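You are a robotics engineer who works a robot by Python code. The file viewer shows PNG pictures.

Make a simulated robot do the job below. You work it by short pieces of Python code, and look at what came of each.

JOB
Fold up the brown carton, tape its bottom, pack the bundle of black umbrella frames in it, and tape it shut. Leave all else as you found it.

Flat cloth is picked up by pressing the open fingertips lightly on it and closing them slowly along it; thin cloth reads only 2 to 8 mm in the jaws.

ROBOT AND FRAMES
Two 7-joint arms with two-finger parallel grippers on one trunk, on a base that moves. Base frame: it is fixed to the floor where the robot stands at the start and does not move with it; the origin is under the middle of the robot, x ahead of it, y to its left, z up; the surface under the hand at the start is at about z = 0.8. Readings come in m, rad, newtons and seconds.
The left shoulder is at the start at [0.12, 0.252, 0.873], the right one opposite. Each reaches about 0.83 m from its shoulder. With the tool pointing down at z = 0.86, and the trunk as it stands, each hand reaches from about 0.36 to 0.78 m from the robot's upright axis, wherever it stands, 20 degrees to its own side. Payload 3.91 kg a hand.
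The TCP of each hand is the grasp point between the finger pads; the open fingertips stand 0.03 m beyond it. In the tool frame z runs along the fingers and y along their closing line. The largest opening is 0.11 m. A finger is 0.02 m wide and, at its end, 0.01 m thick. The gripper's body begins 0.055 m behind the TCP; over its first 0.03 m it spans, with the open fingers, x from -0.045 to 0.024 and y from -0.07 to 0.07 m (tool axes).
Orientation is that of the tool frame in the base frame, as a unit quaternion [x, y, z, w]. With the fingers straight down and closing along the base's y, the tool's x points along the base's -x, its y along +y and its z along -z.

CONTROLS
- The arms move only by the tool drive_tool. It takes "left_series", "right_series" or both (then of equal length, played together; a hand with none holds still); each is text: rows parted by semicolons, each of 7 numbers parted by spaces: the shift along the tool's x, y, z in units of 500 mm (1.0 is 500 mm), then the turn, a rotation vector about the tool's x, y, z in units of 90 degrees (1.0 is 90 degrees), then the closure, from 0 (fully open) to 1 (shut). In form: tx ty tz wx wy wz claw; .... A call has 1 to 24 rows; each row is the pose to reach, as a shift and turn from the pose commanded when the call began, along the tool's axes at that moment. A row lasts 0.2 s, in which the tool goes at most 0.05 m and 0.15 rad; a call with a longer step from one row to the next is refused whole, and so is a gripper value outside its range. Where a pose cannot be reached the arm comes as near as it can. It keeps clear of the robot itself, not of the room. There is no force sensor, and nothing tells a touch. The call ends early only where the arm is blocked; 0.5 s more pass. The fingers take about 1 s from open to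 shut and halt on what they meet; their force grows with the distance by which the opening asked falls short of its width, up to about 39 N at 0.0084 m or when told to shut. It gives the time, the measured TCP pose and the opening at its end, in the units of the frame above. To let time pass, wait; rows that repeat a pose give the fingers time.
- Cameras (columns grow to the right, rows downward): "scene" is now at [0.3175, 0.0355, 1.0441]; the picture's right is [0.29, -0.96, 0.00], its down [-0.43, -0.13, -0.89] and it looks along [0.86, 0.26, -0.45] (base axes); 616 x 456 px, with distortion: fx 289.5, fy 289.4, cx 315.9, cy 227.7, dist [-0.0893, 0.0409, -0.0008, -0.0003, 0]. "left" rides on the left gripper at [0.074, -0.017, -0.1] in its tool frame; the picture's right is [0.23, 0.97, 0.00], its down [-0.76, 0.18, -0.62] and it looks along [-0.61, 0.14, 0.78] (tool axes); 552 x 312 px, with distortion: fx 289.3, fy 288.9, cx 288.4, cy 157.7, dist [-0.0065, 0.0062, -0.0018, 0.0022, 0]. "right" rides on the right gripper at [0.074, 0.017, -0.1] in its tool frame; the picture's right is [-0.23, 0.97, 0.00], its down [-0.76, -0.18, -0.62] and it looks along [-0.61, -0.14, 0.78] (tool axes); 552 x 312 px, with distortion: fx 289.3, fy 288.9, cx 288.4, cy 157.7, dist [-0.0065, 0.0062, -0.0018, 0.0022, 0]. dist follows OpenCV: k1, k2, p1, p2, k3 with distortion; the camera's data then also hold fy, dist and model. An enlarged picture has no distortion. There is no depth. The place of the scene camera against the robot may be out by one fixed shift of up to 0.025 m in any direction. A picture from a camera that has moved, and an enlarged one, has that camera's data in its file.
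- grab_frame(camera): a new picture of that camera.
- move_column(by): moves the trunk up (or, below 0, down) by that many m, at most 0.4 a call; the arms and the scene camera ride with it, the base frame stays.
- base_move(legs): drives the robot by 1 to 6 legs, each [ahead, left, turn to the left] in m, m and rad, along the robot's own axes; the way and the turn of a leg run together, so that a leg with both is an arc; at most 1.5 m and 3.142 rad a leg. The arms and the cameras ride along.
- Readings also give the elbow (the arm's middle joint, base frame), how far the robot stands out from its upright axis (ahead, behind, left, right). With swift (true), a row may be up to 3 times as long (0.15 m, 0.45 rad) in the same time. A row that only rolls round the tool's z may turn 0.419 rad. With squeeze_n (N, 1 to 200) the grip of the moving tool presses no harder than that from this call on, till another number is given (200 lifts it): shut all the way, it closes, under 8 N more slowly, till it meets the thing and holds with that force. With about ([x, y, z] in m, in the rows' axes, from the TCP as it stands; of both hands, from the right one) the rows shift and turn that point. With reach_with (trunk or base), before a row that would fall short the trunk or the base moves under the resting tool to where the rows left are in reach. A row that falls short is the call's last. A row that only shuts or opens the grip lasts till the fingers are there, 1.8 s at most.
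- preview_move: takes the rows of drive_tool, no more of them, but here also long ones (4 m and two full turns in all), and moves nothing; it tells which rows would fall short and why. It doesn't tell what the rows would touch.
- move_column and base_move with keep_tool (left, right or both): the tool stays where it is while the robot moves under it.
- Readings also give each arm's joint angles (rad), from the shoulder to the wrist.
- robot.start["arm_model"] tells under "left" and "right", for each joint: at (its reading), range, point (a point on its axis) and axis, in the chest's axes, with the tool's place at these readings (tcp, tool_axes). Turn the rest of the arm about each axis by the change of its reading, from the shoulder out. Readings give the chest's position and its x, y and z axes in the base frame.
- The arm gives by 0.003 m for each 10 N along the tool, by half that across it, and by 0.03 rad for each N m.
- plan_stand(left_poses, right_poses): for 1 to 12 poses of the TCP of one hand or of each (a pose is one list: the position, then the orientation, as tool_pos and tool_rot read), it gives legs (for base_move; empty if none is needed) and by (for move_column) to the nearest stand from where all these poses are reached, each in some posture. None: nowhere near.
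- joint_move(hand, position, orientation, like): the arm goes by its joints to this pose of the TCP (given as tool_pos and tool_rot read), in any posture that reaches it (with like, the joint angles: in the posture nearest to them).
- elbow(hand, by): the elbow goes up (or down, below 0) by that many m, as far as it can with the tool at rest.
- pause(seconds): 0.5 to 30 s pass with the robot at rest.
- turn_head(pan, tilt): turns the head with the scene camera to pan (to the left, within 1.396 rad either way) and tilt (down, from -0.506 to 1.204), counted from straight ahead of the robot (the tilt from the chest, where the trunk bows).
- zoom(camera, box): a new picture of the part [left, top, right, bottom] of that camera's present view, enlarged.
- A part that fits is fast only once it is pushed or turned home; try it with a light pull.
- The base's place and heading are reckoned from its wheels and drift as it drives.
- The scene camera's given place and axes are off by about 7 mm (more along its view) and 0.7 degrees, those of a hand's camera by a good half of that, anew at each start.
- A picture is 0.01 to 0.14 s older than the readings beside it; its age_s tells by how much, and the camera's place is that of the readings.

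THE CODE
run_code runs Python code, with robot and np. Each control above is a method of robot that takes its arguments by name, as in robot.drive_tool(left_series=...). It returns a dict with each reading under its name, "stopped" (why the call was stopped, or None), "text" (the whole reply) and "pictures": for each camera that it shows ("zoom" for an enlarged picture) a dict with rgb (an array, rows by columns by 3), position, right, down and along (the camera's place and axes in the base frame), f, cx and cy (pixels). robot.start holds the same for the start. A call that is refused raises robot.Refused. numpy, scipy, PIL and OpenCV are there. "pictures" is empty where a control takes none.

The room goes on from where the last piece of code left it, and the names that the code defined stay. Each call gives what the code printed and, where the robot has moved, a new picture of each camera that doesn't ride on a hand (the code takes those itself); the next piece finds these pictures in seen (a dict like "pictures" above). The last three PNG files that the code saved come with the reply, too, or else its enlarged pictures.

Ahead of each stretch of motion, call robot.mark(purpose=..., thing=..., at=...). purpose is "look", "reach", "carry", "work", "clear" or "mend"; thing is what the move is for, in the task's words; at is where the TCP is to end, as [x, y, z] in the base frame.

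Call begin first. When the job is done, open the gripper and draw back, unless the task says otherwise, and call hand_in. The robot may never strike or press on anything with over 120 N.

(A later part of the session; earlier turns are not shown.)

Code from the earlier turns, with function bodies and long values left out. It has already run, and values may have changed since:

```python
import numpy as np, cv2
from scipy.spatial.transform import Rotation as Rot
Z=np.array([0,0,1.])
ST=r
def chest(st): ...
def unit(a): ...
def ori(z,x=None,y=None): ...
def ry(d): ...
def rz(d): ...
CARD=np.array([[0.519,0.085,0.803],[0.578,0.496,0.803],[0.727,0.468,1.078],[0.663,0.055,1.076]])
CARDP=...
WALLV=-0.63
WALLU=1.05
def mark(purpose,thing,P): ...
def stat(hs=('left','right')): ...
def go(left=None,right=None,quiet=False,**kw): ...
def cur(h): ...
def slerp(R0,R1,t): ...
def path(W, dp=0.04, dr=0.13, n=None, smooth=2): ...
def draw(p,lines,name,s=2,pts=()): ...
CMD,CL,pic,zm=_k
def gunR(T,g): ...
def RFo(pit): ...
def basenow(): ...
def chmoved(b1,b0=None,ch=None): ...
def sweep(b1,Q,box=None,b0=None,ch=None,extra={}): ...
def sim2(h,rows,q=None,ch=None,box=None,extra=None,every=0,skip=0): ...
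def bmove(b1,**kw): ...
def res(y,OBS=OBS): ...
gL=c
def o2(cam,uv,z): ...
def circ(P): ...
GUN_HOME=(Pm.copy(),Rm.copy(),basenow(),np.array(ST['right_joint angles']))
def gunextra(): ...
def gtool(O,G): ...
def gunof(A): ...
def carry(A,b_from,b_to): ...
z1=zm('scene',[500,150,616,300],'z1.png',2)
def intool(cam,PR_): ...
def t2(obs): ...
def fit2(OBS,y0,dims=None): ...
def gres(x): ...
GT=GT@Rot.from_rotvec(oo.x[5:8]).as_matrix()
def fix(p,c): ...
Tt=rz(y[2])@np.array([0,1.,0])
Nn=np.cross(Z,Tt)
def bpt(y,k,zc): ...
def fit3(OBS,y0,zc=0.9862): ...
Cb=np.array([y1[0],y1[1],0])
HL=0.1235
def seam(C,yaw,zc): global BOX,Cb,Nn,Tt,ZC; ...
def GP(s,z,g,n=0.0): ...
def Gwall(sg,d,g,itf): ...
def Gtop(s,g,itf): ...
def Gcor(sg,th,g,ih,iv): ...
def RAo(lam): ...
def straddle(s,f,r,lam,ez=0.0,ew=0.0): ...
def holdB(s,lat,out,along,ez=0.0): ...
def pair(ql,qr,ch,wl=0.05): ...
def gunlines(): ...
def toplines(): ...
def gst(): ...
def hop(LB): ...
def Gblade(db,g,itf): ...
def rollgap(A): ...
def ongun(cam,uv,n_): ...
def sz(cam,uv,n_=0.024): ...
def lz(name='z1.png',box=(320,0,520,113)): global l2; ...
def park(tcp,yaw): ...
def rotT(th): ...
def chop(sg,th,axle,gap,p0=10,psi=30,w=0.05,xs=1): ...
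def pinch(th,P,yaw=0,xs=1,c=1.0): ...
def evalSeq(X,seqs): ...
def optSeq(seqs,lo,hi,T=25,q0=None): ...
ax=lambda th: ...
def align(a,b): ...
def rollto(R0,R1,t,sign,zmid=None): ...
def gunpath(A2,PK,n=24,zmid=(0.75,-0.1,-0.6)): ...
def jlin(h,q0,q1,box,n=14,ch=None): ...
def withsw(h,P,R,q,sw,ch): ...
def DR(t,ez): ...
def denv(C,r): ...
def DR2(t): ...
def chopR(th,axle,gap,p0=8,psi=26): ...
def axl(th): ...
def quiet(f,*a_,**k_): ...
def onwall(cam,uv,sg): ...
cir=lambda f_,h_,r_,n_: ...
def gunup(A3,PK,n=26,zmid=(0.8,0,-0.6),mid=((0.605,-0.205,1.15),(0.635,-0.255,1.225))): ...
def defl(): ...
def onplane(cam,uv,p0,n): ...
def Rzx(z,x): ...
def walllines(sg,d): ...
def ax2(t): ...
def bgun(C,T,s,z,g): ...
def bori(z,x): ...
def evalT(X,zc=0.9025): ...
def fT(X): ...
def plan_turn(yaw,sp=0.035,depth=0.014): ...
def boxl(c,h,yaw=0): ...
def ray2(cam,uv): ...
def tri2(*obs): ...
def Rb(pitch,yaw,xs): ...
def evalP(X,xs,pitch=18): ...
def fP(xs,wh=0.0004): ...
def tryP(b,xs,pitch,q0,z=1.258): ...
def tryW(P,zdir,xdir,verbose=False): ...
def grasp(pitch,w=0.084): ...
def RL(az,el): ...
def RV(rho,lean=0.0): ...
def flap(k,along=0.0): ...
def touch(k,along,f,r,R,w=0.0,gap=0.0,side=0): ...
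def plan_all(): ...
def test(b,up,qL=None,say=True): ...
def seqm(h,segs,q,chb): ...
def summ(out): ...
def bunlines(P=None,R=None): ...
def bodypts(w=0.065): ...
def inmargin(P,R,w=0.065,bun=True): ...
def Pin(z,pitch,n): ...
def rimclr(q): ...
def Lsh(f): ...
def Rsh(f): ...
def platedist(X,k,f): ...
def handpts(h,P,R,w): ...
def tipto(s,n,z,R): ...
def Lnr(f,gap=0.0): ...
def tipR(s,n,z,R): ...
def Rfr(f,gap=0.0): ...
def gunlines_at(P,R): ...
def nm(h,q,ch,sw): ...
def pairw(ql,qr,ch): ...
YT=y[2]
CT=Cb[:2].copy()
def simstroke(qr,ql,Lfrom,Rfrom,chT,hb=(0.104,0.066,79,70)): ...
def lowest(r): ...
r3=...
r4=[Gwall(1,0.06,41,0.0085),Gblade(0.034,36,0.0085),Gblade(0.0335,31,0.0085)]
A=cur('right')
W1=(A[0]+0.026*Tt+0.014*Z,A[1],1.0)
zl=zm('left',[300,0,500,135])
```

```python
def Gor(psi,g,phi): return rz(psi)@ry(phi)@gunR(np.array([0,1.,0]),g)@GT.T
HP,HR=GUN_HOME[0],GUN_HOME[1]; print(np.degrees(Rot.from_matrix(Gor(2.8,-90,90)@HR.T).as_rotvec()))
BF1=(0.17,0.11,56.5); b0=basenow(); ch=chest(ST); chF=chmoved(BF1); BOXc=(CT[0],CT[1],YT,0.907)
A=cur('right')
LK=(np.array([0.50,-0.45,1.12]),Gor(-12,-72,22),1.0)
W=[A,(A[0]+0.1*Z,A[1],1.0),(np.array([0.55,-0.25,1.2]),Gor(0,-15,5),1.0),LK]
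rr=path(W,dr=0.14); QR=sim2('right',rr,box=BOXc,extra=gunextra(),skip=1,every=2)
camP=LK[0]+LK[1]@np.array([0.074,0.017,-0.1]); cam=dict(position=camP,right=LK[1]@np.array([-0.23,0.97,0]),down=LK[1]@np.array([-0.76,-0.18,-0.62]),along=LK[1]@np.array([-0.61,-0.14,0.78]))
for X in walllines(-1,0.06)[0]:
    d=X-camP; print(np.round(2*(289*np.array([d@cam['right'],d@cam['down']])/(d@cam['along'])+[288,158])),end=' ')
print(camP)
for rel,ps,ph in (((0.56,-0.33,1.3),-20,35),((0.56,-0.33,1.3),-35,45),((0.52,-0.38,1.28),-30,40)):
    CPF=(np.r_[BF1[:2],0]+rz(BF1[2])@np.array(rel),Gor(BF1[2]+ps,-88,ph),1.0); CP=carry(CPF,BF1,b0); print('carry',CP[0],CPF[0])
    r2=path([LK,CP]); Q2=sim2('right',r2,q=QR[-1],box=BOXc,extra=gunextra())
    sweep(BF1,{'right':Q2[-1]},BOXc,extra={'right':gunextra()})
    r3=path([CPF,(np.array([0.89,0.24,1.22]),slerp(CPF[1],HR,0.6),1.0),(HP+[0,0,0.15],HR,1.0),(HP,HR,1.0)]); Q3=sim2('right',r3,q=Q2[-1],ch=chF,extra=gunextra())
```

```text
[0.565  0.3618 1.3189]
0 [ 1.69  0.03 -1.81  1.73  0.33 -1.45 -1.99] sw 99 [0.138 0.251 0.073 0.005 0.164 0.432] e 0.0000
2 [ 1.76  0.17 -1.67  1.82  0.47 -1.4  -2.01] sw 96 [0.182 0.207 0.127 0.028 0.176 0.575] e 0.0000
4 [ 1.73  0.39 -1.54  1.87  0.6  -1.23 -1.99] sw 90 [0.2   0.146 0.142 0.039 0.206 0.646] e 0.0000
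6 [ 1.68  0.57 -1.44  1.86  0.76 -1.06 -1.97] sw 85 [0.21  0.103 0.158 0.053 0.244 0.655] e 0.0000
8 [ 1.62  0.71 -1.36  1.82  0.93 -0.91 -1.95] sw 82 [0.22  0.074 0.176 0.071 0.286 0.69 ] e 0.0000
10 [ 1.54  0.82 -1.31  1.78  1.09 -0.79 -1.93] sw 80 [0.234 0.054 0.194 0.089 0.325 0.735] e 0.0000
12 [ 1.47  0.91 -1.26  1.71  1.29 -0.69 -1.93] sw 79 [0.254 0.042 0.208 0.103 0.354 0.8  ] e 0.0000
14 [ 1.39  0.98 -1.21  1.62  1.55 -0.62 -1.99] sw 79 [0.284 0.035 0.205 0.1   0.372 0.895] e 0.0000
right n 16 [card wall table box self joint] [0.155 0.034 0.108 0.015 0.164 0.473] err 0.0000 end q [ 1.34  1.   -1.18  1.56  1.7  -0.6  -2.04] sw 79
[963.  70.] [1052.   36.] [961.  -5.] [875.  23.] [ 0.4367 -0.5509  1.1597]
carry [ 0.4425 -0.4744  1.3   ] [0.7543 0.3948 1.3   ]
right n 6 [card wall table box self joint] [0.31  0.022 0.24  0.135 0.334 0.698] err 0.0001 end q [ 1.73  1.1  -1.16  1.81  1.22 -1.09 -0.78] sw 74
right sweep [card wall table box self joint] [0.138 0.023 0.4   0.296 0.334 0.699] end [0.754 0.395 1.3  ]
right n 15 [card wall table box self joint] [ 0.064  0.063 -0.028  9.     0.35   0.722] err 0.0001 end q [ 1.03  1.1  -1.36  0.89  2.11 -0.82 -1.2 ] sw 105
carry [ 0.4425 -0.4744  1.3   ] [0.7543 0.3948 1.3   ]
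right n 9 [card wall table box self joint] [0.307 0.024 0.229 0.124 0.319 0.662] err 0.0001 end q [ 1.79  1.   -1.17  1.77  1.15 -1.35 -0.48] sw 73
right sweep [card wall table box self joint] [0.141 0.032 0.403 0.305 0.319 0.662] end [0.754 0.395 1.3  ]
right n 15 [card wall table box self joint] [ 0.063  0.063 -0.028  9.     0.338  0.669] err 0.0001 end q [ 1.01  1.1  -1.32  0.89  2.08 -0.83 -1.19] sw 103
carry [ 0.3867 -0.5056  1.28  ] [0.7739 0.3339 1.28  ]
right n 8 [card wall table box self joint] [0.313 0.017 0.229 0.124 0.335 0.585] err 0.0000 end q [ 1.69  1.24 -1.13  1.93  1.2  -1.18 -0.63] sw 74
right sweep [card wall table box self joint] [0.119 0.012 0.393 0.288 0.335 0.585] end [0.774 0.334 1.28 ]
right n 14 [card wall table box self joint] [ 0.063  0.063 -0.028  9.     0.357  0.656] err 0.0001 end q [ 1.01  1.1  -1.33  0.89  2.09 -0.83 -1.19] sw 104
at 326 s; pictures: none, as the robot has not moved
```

```python
def camview(P,R):
    camP=P+R@np.array([0.074,0.017,-0.1]); o=[]
    for X in walllines(-1,0.06)[0]:
        d=R.T@(X-camP); o.append(2*(289*np.array([d@[-0.23,0.97,0],d@[-0.76,-0.18,-0.62]])/(d@[-0.61,-0.14,0.78])+[288,158]))
    o=np.array(o); d=camP-(Cb-Tt*HL+Z*0.875); return np.round(o.min(0)),np.round(o.max(0)),round(np.degrees(np.arcsin(-(d@Tt)/np.linalg.norm(d))))
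for P in ((0.54,-0.42,1.1),(0.55,-0.42,1.14),(0.52,-0.41,1.06)):
  for ps,g,ph in ((-28,-75,30),(-25,-85,35),(-20,-62,25)):
    LK=(np.array(P),Gor(ps,g,ph),1.0)
    rr=path([A,(A[0]+0.1*Z,A[1],1.0),(np.array([0.56,-0.23,1.2]),Gor(-5,-15,5),1.0),LK],dr=0.14); print(P,(ps,g,ph),camview(*LK[:2]),end=' '); QR=sim2('right',rr,box=BOXc,extra=gunextra(),skip=2)
```

```text
(0.54, -0.42, 1.1) (-28, -75, 30) (array([894., -61.]), array([1122.,   -3.]), 15) right n 17 [card wall table box self joint] [0.18  0.058 0.128 0.03  0.176 0.567] err 0.0000 end q [ 1.28  0.83 -1.09  1.58  1.07 -0.77 -1.29] sw 72
(0.54, -0.42, 1.1) (-25, -85, 35) (array([ 896., -213.]), array([1159.,  -97.]), 16) right n 19 [card wall table box self joint] [0.178 0.059 0.126 0.029 0.175 0.554] err 0.0000 end q [ 1.25  0.82 -1.04  1.55  1.18 -0.75 -1.24] sw 71
(0.54, -0.42, 1.1) (-20, -62, 25) (array([866.,  46.]), array([1042.,  112.]), 16) right n 15 [card wall table box self joint] [0.179 0.054 0.127 0.03  0.176 0.562] err 0.0000 end q [ 1.36  0.84 -1.18  1.52  1.27 -0.74 -1.73] sw 76
(0.55, -0.42, 1.14) (-28, -75, 30) (array([980., -94.]), array([1209.,  -38.]), 13) right n 17 [card wall table box self joint] [0.18  0.06  0.128 0.03  0.176 0.567] err 0.0000 end q [ 1.35  0.8  -1.07  1.55  1.12 -0.84 -1.31] sw 70
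(0.55, -0.42, 1.14) (-25, -85, 35) (array([ 992., -276.]), array([1267., -154.]), 14) right n 19 [card wall table box self joint] [0.178 0.061 0.126 0.029 0.175 0.554] err 0.0000 end q [ 1.33  0.79 -1.02  1.52  1.22 -0.83 -1.25] sw 69
(0.55, -0.42, 1.14) (-20, -62, 25) (array([936.,  43.]), array([1102.,  103.]), 14) right n 15 [card wall table box self joint] [0.179 0.057 0.127 0.03  0.176 0.562] err 0.0000 end q [ 1.43  0.81 -1.15  1.49  1.31 -0.82 -1.74] sw 74
(0.52, -0.41, 1.06) (-28, -75, 30) (array([783., -59.]), array([1009.,    0.]), 14) right n 17 [card wall table box self joint] [0.18  0.055 0.128 0.03  0.176 0.567] err 0.0000 end q [ 1.19  0.87 -1.1   1.66  0.97 -0.7  -1.2 ] sw 74
(0.52, -0.41, 1.06) (-25, -85, 35) (array([ 772., -182.]), array([1020.,  -69.]), 15) right n 19 [card wall table box self joint] [0.178 0.056 0.126 0.029 0.175 0.554] err 0.0000 end q [ 1.16  0.87 -1.07  1.63  1.1  -0.68 -1.17] sw 73
(0.52, -0.41, 1.06) (-20, -62, 25) (array([779.,  19.]), array([967.,  82.]), 15) right n 15 [card wall table box self joint] [0.179 0.05  0.127 0.029 0.176 0.562] err 0.0000 end q [ 1.28  0.88 -1.21  1.61  1.18 -0.66 -1.65] sw 79
at 326 s; pictures: none, as the robot has not moved
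```

```python
LK=(np.array([0.535,-0.425,1.11]),Gor(-17,-55,22),1.0); print(camview(*LK[:2]))
rr=path([A,(A[0]+0.11*Z,A[1],1.0),(np.array([0.56,-0.23,1.19]),Gor(-3,-5,5),1.0),LK],dr=0.14); QR=sim2('right',rr,box=BOXc,extra=gunextra(),skip=2)
L0=cur('left'); b0v=np.r_[b0[:2],0]
LR=(b0v+rz(b0[2])@np.array([0.36,0.17,0.99]),rz(b0[2])@ori(unit(np.array([0.9,-0.35,-0.25])),x=-Z),0.0)
rl=path([L0,(L0[0]+0.022*Z+0.012*Nn,L0[1],1.0),(L0[0]+0.03*Z+0.06*Nn+0.07*Tt,L0[1],0.8),LR],n=len(rr)); print(LR[0],len(rl))
QL=sim2('left',rl,box=BOXc,skip=2,every=3); print(np.array([pair(a,b,ch) for a,b in zip(QL,QR)]).min(0))
sweep(BF1,{'left':QL[-1]},BOXc)
for rel,ps,ph in (((0.6,-0.27,1.3),-25,40),((0.62,-0.3,1.3),-30,42)):
    CPF=(np.r_[BF1[:2],0]+rz(BF1[2])@np.array(rel),Gor(BF1[2]+ps,-88,ph),1.0); CP=carry(CPF,BF1,b0); print('carry',CP[0],CPF[0])
    r2=path([LK,CP]); Q2=sim2('right',r2,q=QR[-1],box=BOXc,extra=gunextra())
    sweep(BF1,{'right':Q2[-1]},BOXc,extra={'right':gunextra()})
    r3=path([CPF,(np.array([0.89,0.25,1.23]),slerp(CPF[1],HR,0.6),1.0),(HP+[0,0,0.15],HR,1.0),(HP,HR,1.0)]); Q3=sim2('right',r3,q=Q2[-1],ch=chF,extra=gunextra())
```

```text
(array([845., 102.]), array([990., 166.]), 16)
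right n 14 [card wall table box self joint] [0.181 0.05  0.134 0.033 0.174 0.551] err 0.0000 end q [ 1.42  0.86 -1.24  1.53  1.34 -0.74 -1.9 ] sw 78
[0.4457 0.0641 0.99  ] 14
0 [ 0.53  0.03 -1.16  1.54 -0.97 -1.16  1.38] sw 27 [0.22  0.406 0.104 0.003 0.092 0.426] e 0.0000
3 [ 0.44  0.14 -1.19  1.79 -0.98 -1.24  1.31] sw 25 [0.219 0.453 0.121 0.04  0.064 0.545] e 0.0000
6 [ 0.39  0.36 -1.18  2.04 -0.89 -1.21  1.25] sw 30 [0.185 0.52  0.135 0.094 0.07  0.472] e 0.0000
9 [ 0.38  0.61 -1.14  2.24 -0.75 -1.11  1.25] sw 43 [0.155 0.586 0.15  0.149 0.099 0.269] e 0.0000
12 [ 0.38  0.9  -1.08  2.38 -0.62 -0.95  1.32] sw 63 [0.131 0.583 0.15  0.207 0.143 0.133] e 0.0000
left n 14 [card wall table box self joint] [0.126 0.435 0.117 0.023 0.063 0.104] err 0.0000 end q [ 0.38  1.   -1.06  2.41 -0.59 -0.88  1.37] sw 71
[0.121 0.058]
left sweep [card wall table box self joint] [0.12  0.566 0.151 0.226 0.161 0.104] end [0.227 0.504 0.99 ]
carry [ 0.5022 -0.4339  1.3   ] [0.7263 0.4613 1.3   ]
right n 8 [card wall table box self joint] [0.279 0.043 0.204 0.099 0.314 0.738] err 0.0000 end q [ 1.7   0.83 -1.08  1.67  1.08 -1.27 -0.64] sw 69
right sweep [card wall table box self joint] [0.127 0.051 0.396 0.291 0.314 0.738] end [0.726 0.461 1.3  ]
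right n 17 [card wall table box self joint] [ 0.06   0.063 -0.028  9.     0.329  0.676] err 0.0001 end q [ 0.93  1.08 -1.16  0.89  1.98 -0.87 -1.16] sw 98
carry [ 0.5094 -0.4692  1.3   ] [0.7624 0.4614 1.3   ]
right n 9 [card wall table box self joint] [0.282 0.043 0.201 0.096 0.33  0.724] err 0.0000 end q [ 1.71  0.82 -1.09  1.55  1.07 -1.28 -0.65] sw 69
right sweep [card wall table box self joint] [0.131 0.053 0.399 0.295 0.33  0.724] end [0.762 0.461 1.3  ]
right n 16 [card wall table box self joint] [ 0.06   0.063 -0.028  9.     0.344  0.652] err 0.0001 end q [ 0.92  1.08 -1.15  0.89  1.98 -0.87 -1.16] sw 98
at 326 s; pictures: none, as the robot has not moved
```

```python
LR=(b0v+rz(b0[2])@np.array([0.385,0.16,0.97]),LR[1],0.0)
rl=path([L0,(L0[0]+0.022*Z+0.012*Nn,L0[1],1.0),(L0[0]+0.03*Z+0.06*Nn+0.07*Tt,L0[1],0.8),LR],n=len(rr)); QL=sim2('left',rl,box=BOXc,skip=2)
mark('carry','tape gun',HP)
ok=go(left=rl,right=rr)
pr=pic('right'); draw(pr,walllines(-1,0.06),'a.png')
zs=zm('scene',[300,180,460,310],'b.png',2)
zr=zm('right',[385,20,525,100]); z2=dict(zr); z2['rgb']=np.clip(zr['rgb']*1.6,0,255).astype(np.uint8); draw(z2,[],'c.png',2,pts=walllines(-1,0.06)[0])
```

```text
left n 14 [card wall table box self joint] [0.104 0.432 0.117 0.021 0.063 0.218] err 0.0000 end q [ 0.42  0.93 -1.07  2.3  -0.59 -0.83  1.37] sw 68
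left P [0.4649 0.047  0.9689] err mm [-0.2  1.6 -1.1] deg [-0.1 -0.1  0. ] w 0.1096 q [ 0.42  0.94 -1.08  2.29 -0.6  -0.83  1.39] sw 69 clr [0.133 0.575 0.121 0.221]
right P [ 0.5364 -0.4255  1.1101] err mm [ 1.4 -0.5  0.1] deg [-0.7  0.  -0.1] w 0.0218 q [ 1.4   0.85 -1.22  1.52  1.31 -0.75 -1.91] sw 77 clr [0.472 0.059 0.285 0.993]
t 329.4 chest [0.0351 0.0477 1.2606] out [0.664, 0.28, 0.578, 0.56]
at 329 s; pictures: scene, a.png, b.png, c.png
```

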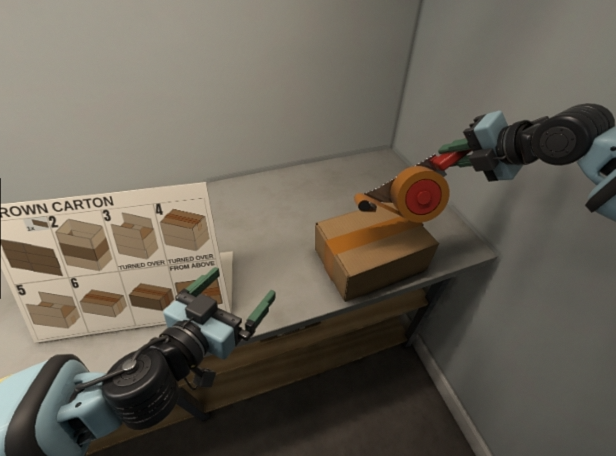

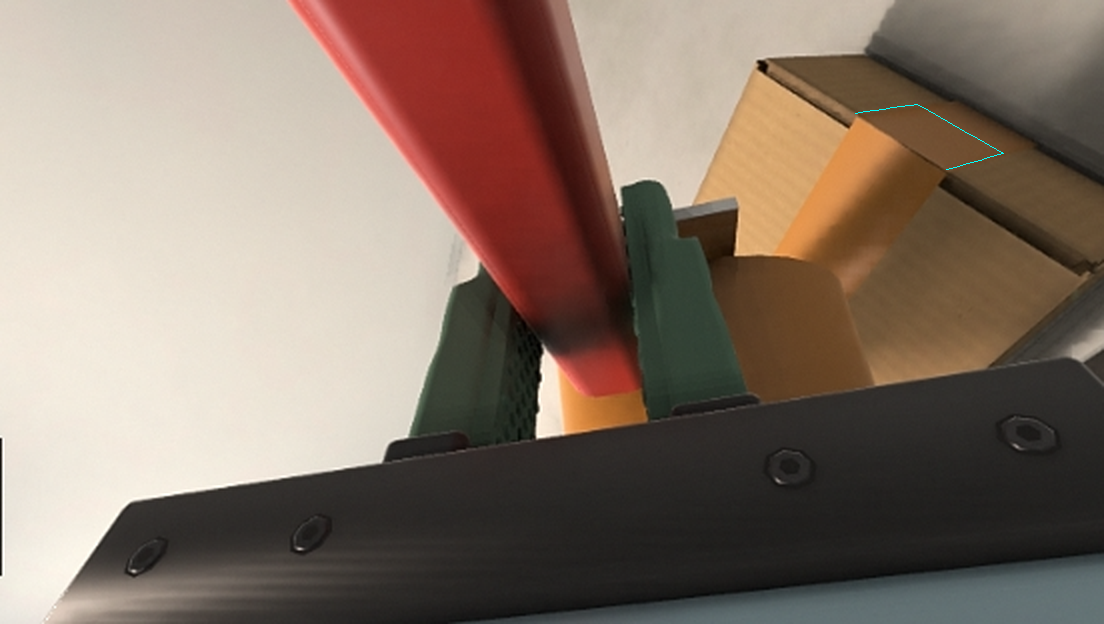

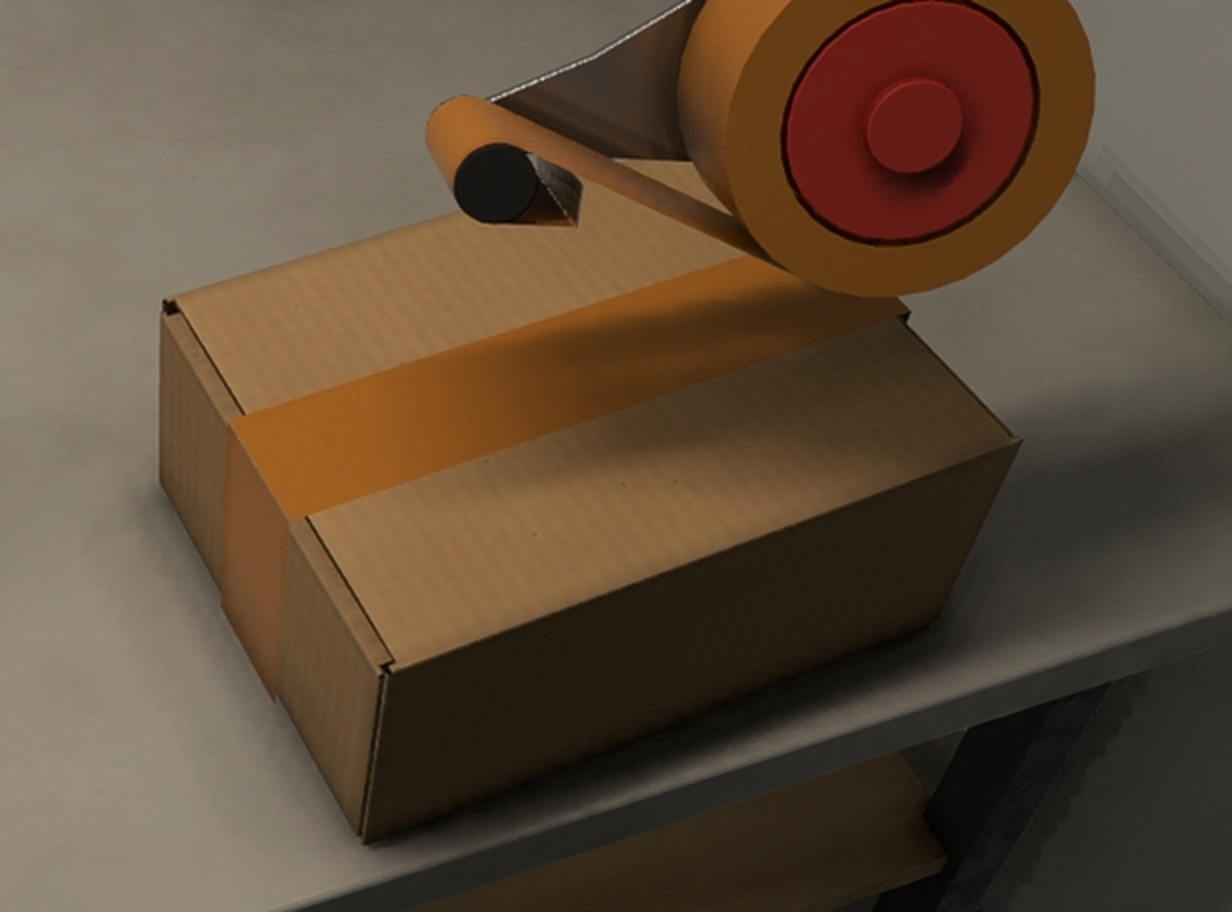

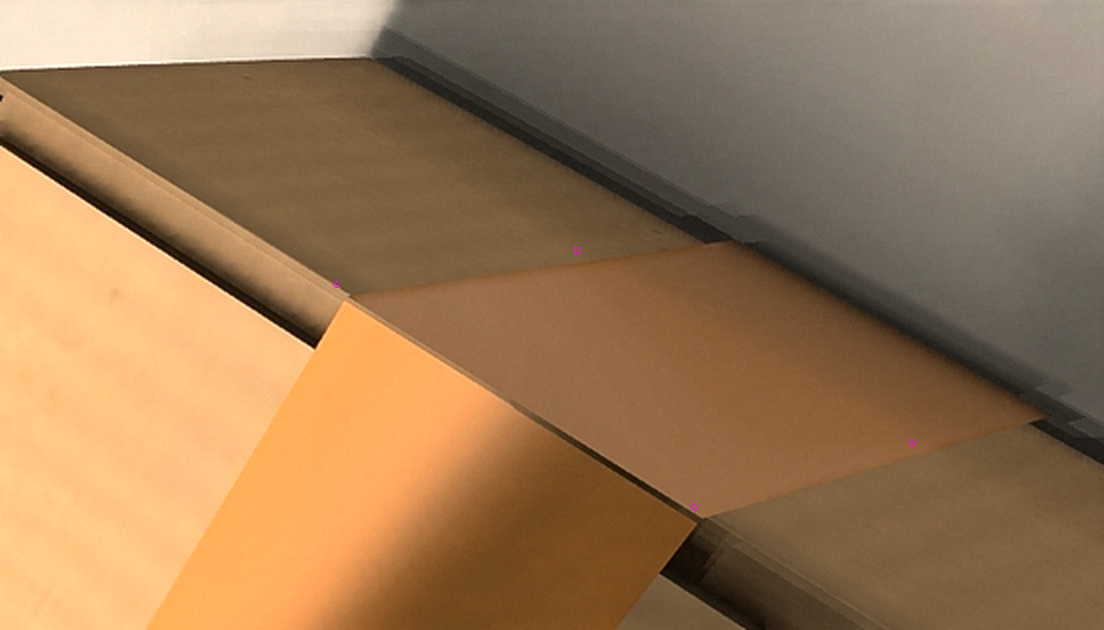

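```python
import inspect
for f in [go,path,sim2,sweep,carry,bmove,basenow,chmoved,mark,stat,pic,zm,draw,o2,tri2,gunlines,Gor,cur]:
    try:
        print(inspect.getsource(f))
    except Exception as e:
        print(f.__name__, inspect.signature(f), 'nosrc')
stat()
print(basenow())
print(GUN_HOME)
print(CARD, BOXc)
```

```text
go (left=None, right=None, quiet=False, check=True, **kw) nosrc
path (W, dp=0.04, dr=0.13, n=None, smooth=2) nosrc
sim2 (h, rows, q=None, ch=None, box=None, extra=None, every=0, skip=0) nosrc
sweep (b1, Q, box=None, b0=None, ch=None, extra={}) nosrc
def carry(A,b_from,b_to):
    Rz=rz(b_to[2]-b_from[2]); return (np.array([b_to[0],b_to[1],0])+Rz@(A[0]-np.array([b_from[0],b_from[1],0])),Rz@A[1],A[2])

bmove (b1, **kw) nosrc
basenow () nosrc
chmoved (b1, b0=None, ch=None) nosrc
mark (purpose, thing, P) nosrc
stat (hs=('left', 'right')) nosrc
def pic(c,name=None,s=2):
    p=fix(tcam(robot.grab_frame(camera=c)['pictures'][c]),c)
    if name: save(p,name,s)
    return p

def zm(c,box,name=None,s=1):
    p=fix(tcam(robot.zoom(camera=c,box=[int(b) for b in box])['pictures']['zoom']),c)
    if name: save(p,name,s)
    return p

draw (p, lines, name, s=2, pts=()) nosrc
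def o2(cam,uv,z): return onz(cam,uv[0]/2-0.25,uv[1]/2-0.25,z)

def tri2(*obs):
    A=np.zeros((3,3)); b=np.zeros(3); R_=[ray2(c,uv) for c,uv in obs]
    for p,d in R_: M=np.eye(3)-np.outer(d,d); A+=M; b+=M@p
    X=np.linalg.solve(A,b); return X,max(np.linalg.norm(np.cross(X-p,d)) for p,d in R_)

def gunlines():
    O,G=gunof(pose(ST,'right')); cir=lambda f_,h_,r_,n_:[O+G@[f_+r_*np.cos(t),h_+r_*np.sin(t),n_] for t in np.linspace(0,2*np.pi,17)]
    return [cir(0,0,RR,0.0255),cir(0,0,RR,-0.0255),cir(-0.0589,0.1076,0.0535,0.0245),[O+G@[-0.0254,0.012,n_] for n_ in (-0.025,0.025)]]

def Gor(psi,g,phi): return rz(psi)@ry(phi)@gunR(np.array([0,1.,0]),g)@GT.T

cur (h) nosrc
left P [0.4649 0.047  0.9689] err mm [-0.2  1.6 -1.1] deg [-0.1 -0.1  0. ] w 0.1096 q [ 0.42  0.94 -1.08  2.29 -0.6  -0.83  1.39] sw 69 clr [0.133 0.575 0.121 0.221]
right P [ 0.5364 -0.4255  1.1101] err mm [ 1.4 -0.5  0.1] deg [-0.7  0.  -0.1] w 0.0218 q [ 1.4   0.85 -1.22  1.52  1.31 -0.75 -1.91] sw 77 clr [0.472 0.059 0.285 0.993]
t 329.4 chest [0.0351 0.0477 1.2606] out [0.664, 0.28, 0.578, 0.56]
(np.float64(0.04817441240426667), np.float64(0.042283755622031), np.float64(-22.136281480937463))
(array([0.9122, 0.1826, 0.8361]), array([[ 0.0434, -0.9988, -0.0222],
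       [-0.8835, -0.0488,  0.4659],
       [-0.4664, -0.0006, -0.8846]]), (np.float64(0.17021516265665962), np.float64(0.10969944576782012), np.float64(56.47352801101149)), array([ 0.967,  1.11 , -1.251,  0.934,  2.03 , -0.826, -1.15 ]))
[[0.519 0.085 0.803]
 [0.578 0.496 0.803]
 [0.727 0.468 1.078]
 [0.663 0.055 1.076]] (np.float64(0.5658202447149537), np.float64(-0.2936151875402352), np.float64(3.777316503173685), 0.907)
at 329 s; pictures: none, as the robot has not moved
```

```python
BF1=(0.17,0.11,56.5)
CPF=(np.r_[BF1[:2],0]+rz(BF1[2])@[0.62,-0.30,1.3], Gor(BF1[2]-30,-88,42),1.0)
CP=carry(CPF,BF1,basenow())
print(CP[0], CPF[0])
rows=path([cur('right'),CP])
print(len(rows))
r=sim2('right',rows,box=BOXc,extra=gunextra())
print(r)
```

```text
[ 0.5094 -0.4692  1.3   ] [0.7624 0.4614 1.3   ]
9
right n 9 [card wall table box self joint] [0.282 0.042 0.201 0.096 0.33  0.709] err 0.0000 end q [ 1.69  0.82 -1.06  1.56  1.06 -1.3  -0.65] sw 68
[array([ 1.4188,  0.8793, -1.1965,  1.5704,  1.2617, -0.7793, -1.7205]), array([ 1.4437,  0.8892, -1.1783,  1.5982,  1.2105, -0.8228, -1.5504]), array([ 1.4704,  0.8938, -1.1586,  1.6188,  1.1674, -0.8756, -1.3912]), array([ 1.4996,  0.8932, -1.1386,  1.6319,  1.1329, -0.9361, -1.2431]), array([ 1.5317,  0.8873, -1.1194,  1.6367,  1.1066, -1.0024, -1.1058]), array([ 1.567 ,  0.8765, -1.1013,  1.6329,  1.0874, -1.0732, -0.9786]), array([ 1.6054,  0.8608, -1.0848,  1.6198,  1.074 , -1.1469, -0.8606]), array([ 1.6466,  0.8404, -1.0701,  1.5971,  1.065 , -1.2222, -0.7512]), array([ 1.6905,  0.8155, -1.0571,  1.5643,  1.0591, -1.2978, -0.6497])]
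at 329 s; pictures: none, as the robot has not moved
```

```python
qR=r[-1]
qL=np.array(ST['left_joint angles'])
print(sweep(BF1,{'right':qR,'left':qL},BOXc,extra={'right':gunextra()}))
```

```text
right sweep [card wall table box self joint] [0.128 0.052 0.397 0.292 0.33  0.709] end [0.762 0.461 1.3  ]
left sweep [card wall table box self joint] [0.089 0.541 0.122 0.201 0.172 0.221] end [0.249 0.521 0.97 ]
None
at 329 s; pictures: none, as the robot has not moved
```

```python
mark('carry','tape gun',CP[0])
go(right=rows)
stat()
print(sweep(BF1,{'right':np.array(ST['right_joint angles']),'left':np.array(ST['left_joint angles'])},BOXc,extra={'right':gunextra()}))
print(ST['head pan, tilt'])
```

```text
right P [ 0.5114 -0.4688  1.2991] err mm [ 1.9  0.4 -0.9] deg [-0.2  0.2  0.1] w 0.0218 q [ 1.7   0.81 -1.08  1.55  1.07 -1.29 -0.66] sw 68 clr [0.549 0.061 0.484 0.721]
t 332.3 chest [0.0349 0.0476 1.2608] out [0.661, 0.28, 0.577, 0.554]
left P [0.4648 0.0466 0.9687] err mm [-0.3  1.2 -1.3] deg [-0.1 -0.1  0. ] w 0.1096 q [ 0.42  0.93 -1.08  2.29 -0.6  -0.83  1.39] sw 69 clr [0.133 0.574 0.121 0.223]
right P [ 0.5114 -0.4688  1.2991] err mm [ 1.9  0.4 -0.9] deg [-0.2  0.2  0.1] w 0.0218 q [ 1.7   0.81 -1.08  1.55  1.07 -1.29 -0.66] sw 68 clr [0.549 0.061 0.484 0.721]
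t 332.3 chest [0.0349 0.0476 1.2608] out [0.661, 0.28, 0.577, 0.554]
right sweep [card wall table box self joint] [0.13  0.052 0.4   0.295 0.331 0.721] end [0.764 0.464 1.299]
left sweep [card wall table box self joint] [0.088 0.54  0.122 0.201 0.172 0.223] end [0.25  0.521 0.97 ]
None
[0.052, 0.799]
at 332 s; pictures: scene
```

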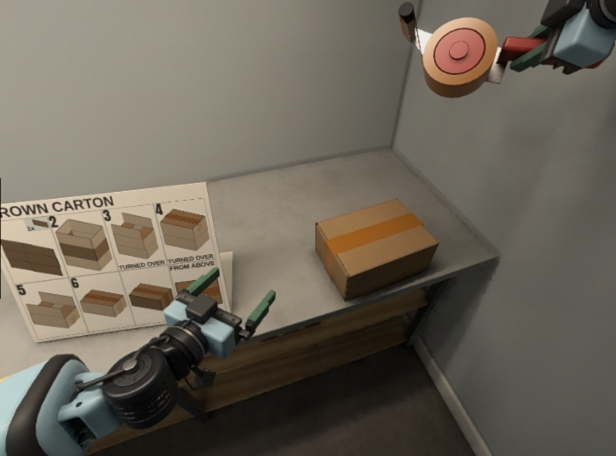

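```python
mark('carry','tape gun',CPF[0])
bmove(BF1)
stat()
print(basenow())
S=pic('scene')
cl=[list(CARD)+[CARD[0]]]
draw(S,cl,'s.png',2,pts=[HP,np.array([0.932,0.394,0.8])])
Rr=pic('right')
draw(Rr,cl,'r.png',2,pts=[HP,np.array([0.932,0.394,0.8])])
```

```text
stopped None base [ 0.171  0.109 54.583]
left P [0.2618 0.5182 0.969 ] err mm [0. 0. 0.] deg [0. 0. 0.] w 0.1096 q [ 0.42  0.93 -1.08  2.29 -0.6  -0.83  1.39] sw 69 clr [0.362 0.794 0.266 0.223]
right P [0.7738 0.4477 1.2981] err mm [0. 0. 0.] deg [0. 0. 0.] w 0.0218 q [ 1.7   0.81 -1.08  1.55  1.06 -1.28 -0.65] sw 68 clr [0.125 0.246 0.394 0.722]
t 336.4 chest [0.1619 0.097  1.2607] out [0.661, 0.28, 0.577, 0.554]
(np.float64(0.17104881005970723), np.float64(0.10887784245271484), np.float64(54.58276728707976))
at 336 s; pictures: scene, s.png, r.png
```

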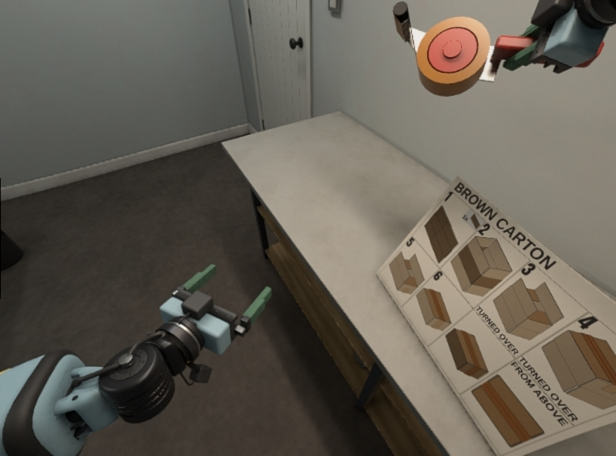

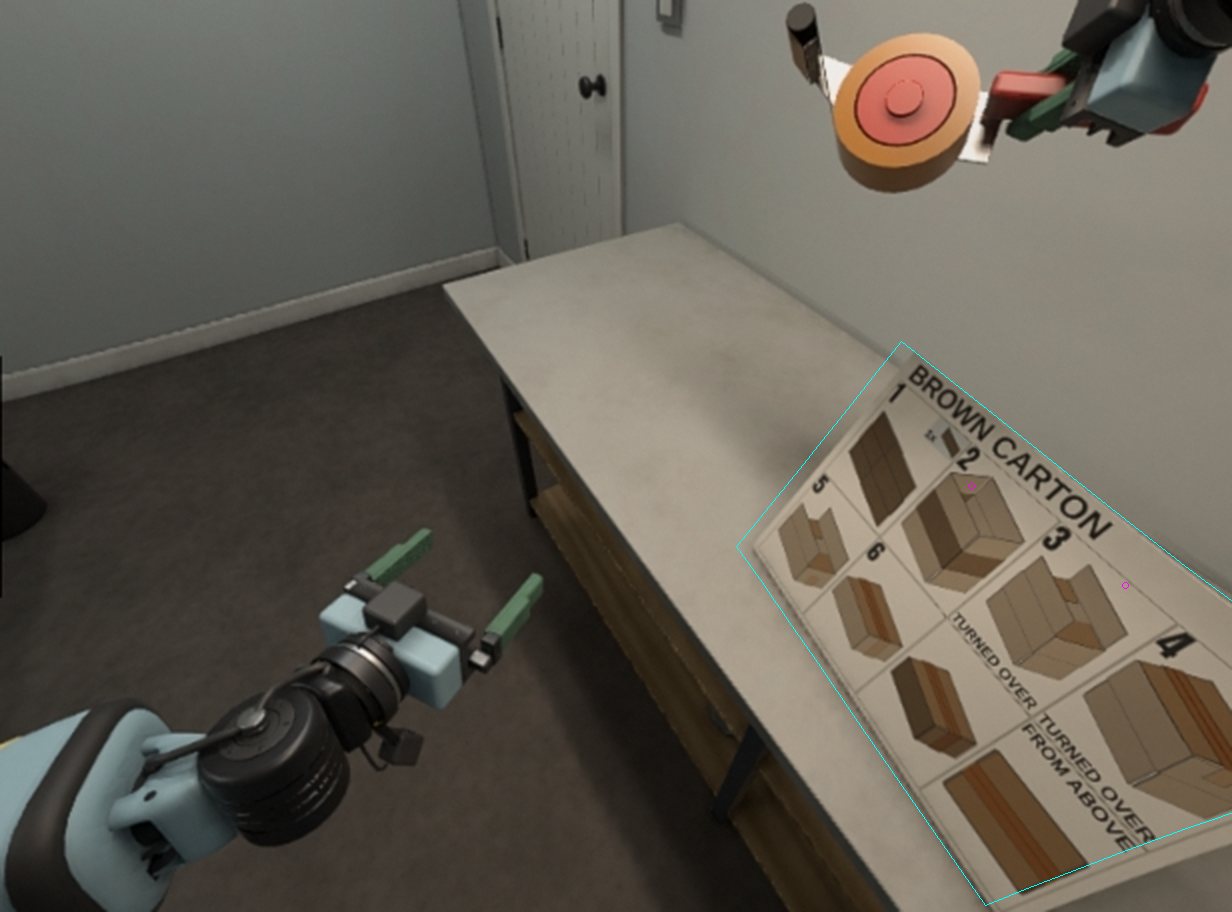

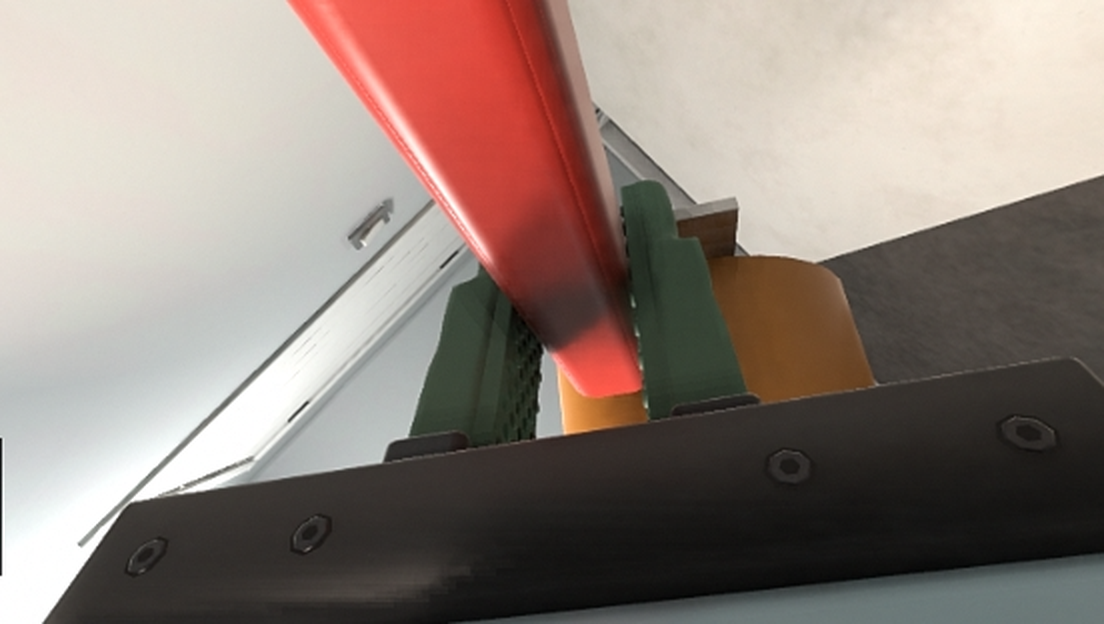

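```python
S=pic('scene')
from PIL import Image
im=Image.fromarray(S['rgb']).resize((S['rgb'].shape[1]*2,S['rgb'].shape[0]*2),Image.LANCZOS)
Z1=zm('scene',[350,160,510,300],'z1.png',2)
Z2=zm('scene',[456,336,616,456],'z2.png',2)
print(Z1['rgb'].shape,Z2['rgb'].shape)
print('table corners', o2(S,(445,286),0.8), o2(S,(681,223),0.8))
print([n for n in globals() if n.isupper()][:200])
```

```text
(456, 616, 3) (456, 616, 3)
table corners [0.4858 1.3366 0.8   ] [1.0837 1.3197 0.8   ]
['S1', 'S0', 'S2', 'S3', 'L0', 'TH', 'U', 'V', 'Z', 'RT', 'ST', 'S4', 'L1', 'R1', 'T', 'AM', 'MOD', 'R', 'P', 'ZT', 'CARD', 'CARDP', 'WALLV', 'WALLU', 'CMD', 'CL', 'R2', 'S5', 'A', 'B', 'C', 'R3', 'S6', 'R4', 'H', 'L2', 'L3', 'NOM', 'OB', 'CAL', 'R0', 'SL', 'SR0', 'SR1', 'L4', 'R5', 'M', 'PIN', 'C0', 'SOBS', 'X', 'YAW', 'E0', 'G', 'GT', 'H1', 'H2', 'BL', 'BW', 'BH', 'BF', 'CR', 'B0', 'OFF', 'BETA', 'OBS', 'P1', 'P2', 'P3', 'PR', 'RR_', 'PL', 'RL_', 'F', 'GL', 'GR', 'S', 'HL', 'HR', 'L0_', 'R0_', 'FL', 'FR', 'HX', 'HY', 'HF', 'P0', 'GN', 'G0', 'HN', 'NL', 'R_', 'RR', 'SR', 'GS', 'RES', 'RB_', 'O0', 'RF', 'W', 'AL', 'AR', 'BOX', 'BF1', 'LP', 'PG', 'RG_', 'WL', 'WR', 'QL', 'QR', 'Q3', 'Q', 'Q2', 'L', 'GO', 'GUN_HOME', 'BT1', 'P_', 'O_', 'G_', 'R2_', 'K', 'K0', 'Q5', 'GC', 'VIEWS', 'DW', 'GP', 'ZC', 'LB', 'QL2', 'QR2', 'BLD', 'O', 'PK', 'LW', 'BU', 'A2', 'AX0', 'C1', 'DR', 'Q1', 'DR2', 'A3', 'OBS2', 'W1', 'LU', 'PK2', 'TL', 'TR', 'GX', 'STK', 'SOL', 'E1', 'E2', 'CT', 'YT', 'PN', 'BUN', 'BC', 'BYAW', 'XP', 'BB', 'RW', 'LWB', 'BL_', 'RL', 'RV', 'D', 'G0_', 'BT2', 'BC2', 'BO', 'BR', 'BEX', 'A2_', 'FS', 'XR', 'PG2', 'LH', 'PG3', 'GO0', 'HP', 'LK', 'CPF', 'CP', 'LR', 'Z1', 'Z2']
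at 336 s; pictures: z1.png, z2.png
```

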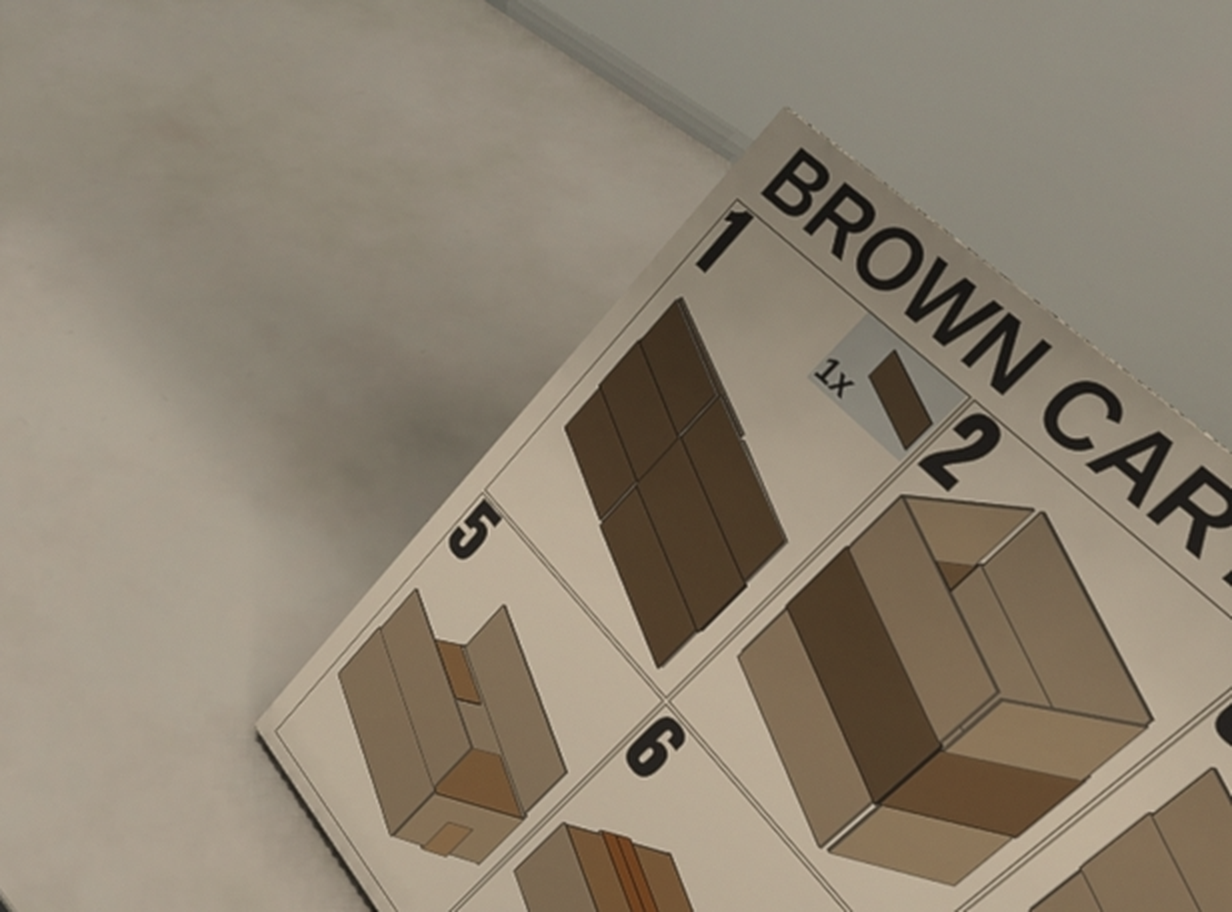

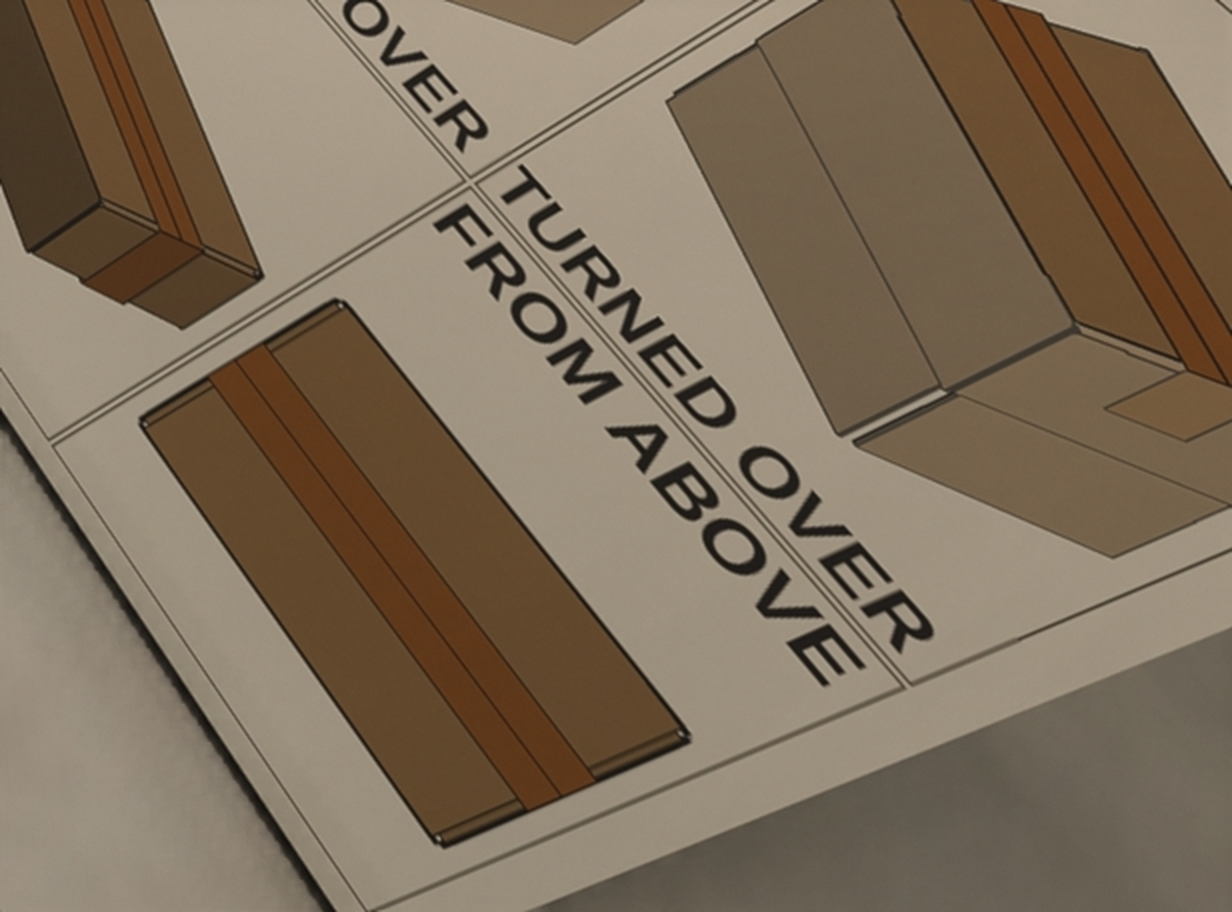

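```python
tl=o2(Z1,(785,107),1.078); bl=o2(Z1,(256,725),0.803)
def isect(a,b,c,d):
    a,b,c,d=map(np.array,(a,b,c,d)); t=np.linalg.solve(np.c_[b-a,c-d],c-a); return a+(b-a)*t[0]
uv=isect((0,398.),(338,912.),(530,912.),(1232,630.))
br=o2(Z2,uv,0.803)
print(uv); print('bl',bl,CARD[1]); print('br',br,CARD[0]); print('tl',tl,CARD[2])
A_=np.array([bl,br,tl])[:,:2]; B_=CARD[[1,0,2]][:,:2]
ca,cb=A_.mean(0),B_.mean(0); Hm=(B_-cb).T@(A_-ca); ang=np.degrees(np.arctan2(Hm[0,1]-Hm[1,0],Hm[0,0]+Hm[1,1])); print('true->odo shift at card',ca-cb,'rot',ang)
def t2o(P): return np.r_[ca+rz(ang)[:2,:2]@(np.array(P[:2])-cb),P[2]]
print('HP now',t2o(HP),'roller',t2o(np.array([0.932,0.394,0.8])))
print('front edge',[o2(S,p,0.8) for p in [(445,288),(600,510),(750,722),(850,875)]])
print('back edge',[o2(S,p,0.8) for p in [(681,223),(790,297),(895,368)]])
print(WALLU,WALLV,CARDP)
```

```text
[378.1204 973.0115]
bl [0.5946 0.4841 0.803 ] [0.578 0.496 0.803]
br [0.5193 0.0669 0.803 ] [0.519 0.085 0.803]
tl [0.7244 0.4476 1.078 ] [0.727 0.468 1.078]
true->odo shift at card [ 0.0048 -0.0168] rot -1.1058270849230236
HP now [0.9137 0.16   0.8361] roller [0.9376 0.3709 0.8   ]
front edge [array([0.483 , 1.3285, 0.8   ]), array([0.4612, 0.642 , 0.8   ]), array([0.4504, 0.3158, 0.8   ]), array([0.4386, 0.1631, 0.8   ])]
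back edge [array([1.0837, 1.3197, 0.8   ]), array([1.0668, 0.9155, 0.8   ]), array([1.0604, 0.64  , 0.8   ])]
1.05 -0.63 [[0.519  0.085  0.803 ]
 [0.5218 0.1046 0.803 ]
 [0.5246 0.1241 0.803 ]
 ...
 [0.7209 0.4287 1.0778]
 [0.724  0.4483 1.0779]
 [0.727  0.468  1.078 ]]
at 336 s; pictures: none, as the robot has not moved
```

```python
for n,v in list(globals().items()):
    if isinstance(v,dict) and 'rgb' in v and 'position' in v:
        p=np.array(v['position']); a=np.array(v['along'])
        if p[1]>0.0 or a[1]>0.3: print(n,v['rgb'].shape,p.round(3),a.round(2),round(v['f']))
import os,glob,time
fs=sorted(glob.glob('*.png'),key=os.path.getmtime); print(len(fs),fs[-40:],os.getcwd())
```

```text
S1 (456, 616, 3) [0.267 0.102 1.046] [ 0.49  0.76 -0.44] 290
zA (456, 616, 3) [0.19  0.053 1.343] [ 0.67  0.37 -0.65] 1406
zB (456, 616, 3) [0.19  0.053 1.343] [ 0.67  0.37 -0.65] 1361
zC (456, 616, 3) [0.19  0.053 1.343] [ 0.67  0.37 -0.65] 940
zD (456, 616, 3) [0.19  0.053 1.343] [ 0.67  0.37 -0.65] 1372
zE (456, 616, 3) [0.19  0.053 1.343] [ 0.67  0.37 -0.65] 1344
zF (456, 616, 3) [0.19  0.053 1.343] [ 0.67  0.37 -0.65] 1922
zG (315, 552, 3) [0.327 0.368 1.443] [ 0.61  0.14 -0.78] 1134
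S4 (456, 616, 3) [ 0.337 -0.004  1.333] [ 0.62  0.32 -0.72] 290
zH (315, 552, 3) [0.307 0.379 1.442] [ 0.5   0.38 -0.78] 1513
zI (315, 552, 3) [0.583 0.028 1.411] [ 0.61  0.12 -0.78] 1135
zs1 (456, 616, 3) [0.242 0.017 1.408] [ 0.66 -0.21 -0.72] 1639
zs2 (456, 616, 3) [0.242 0.017 1.408] [ 0.66 -0.21 -0.72] 1711
zr1 (315, 552, 3) [0.583 0.028 1.411] [ 0.61  0.12 -0.78] 519
Rr (312, 552, 3) [0.78  0.329 1.327] [-0.06  0.98 -0.2 ] 289
z1 (456, 616, 3) [0.24  0.217 1.407] [ 0.36  0.6  -0.72] 837
z2 (315, 552, 3) [ 0.483 -0.509  1.177] [ 0.44  0.71 -0.55] 1134
L3 (312, 552, 3) [0.59  0.027 0.898] [ 0.35 -0.89 -0.28] 289
L3c (312, 552, 3) [0.596 0.012 0.894] [ 0.35 -0.89 -0.27] 289
z3c (315, 552, 3) [0.596 0.012 0.894] [ 0.35 -0.89 -0.27] 758
s3 (456, 616, 3) [0.246 0.021 1.408] [ 0.66 -0.21 -0.72] 1742
s4 (456, 616, 3) [0.245 0.021 1.408] [ 0.66 -0.21 -0.72] 4313
gG (315, 552, 3) [0.461 0.196 1.431] [ 0.61 -0.13 -0.78] 1134
gH (315, 552, 3) [0.447 0.219 1.429] [ 0.61  0.13 -0.78] 1513
S (456, 616, 3) [0.235 0.203 1.411] [ 0.37  0.59 -0.72] 290
zr (315, 552, 3) [ 0.483 -0.509  1.177] [ 0.44  0.71 -0.55] 1134
zs (456, 616, 3) [0.165 0.003 1.411] [ 0.66 -0.23 -0.72] 988
bu4 (315, 552, 3) [ 0.577 -0.369  1.29 ] [ 0.74  0.38 -0.56] 727
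gL (312, 552, 3) [0.87  0.016 1.123] [ 0.11  0.8  -0.59] 289
g1 (315, 552, 3) [0.87  0.016 1.123] [ 0.11  0.8  -0.59] 998
g2 (315, 552, 3) [0.87  0.016 1.123] [ 0.11  0.8  -0.59] 1593
g3 (315, 552, 3) [0.87  0.016 1.123] [ 0.11  0.8  -0.59] 999
gM (312, 552, 3) [0.902 0.073 0.886] [ 0.1   0.91 -0.41] 289
l1c (315, 552, 3) [0.523 0.027 1.254] [ 0.1  -0.88 -0.45] 1591
cA (456, 616, 3) [-0.3    0.609 -0.361] [-0.17 -0.37  0.92] 837
cL (315, 552, 3) [-0.034 -0.444 -0.109] [-0.59  0.73  0.36] 1591
s3b (456, 616, 3) [0.244 0.021 1.408] [ 0.66 -0.21 -0.72] 4313
l2b (456, 616, 3) [0.245 0.021 1.408] [ 0.66 -0.21 -0.72] 4313
pr (312, 552, 3) [ 0.483 -0.509  1.177] [ 0.44  0.71 -0.55] 289
zr_ (456, 616, 3) [0.166 0.003 1.41 ] [ 0.66 -0.23 -0.72] 2402
Z1 (456, 616, 3) [0.235 0.203 1.411] [ 0.37  0.59 -0.72] 907
Z2 (456, 616, 3) [0.235 0.203 1.411] [ 0.37  0.59 -0.72] 1025
10 ['z3.png', 'right.png', 'left.png', 'a.png', 'b.png', 'c.png', 's.png', 'r.png', 'z1.png', 'z2.png'] /workdir/runs/start0
at 336 s; pictures: none, as the robot has not moved
```

```python
draw(z1,cl,'a.png',2)
draw(Z1,cl,'b.png',2)
draw(gL,cl,'c.png',2,pts=[HP])
```

```text
at 336 s; pictures: a.png, b.png, c.png
```

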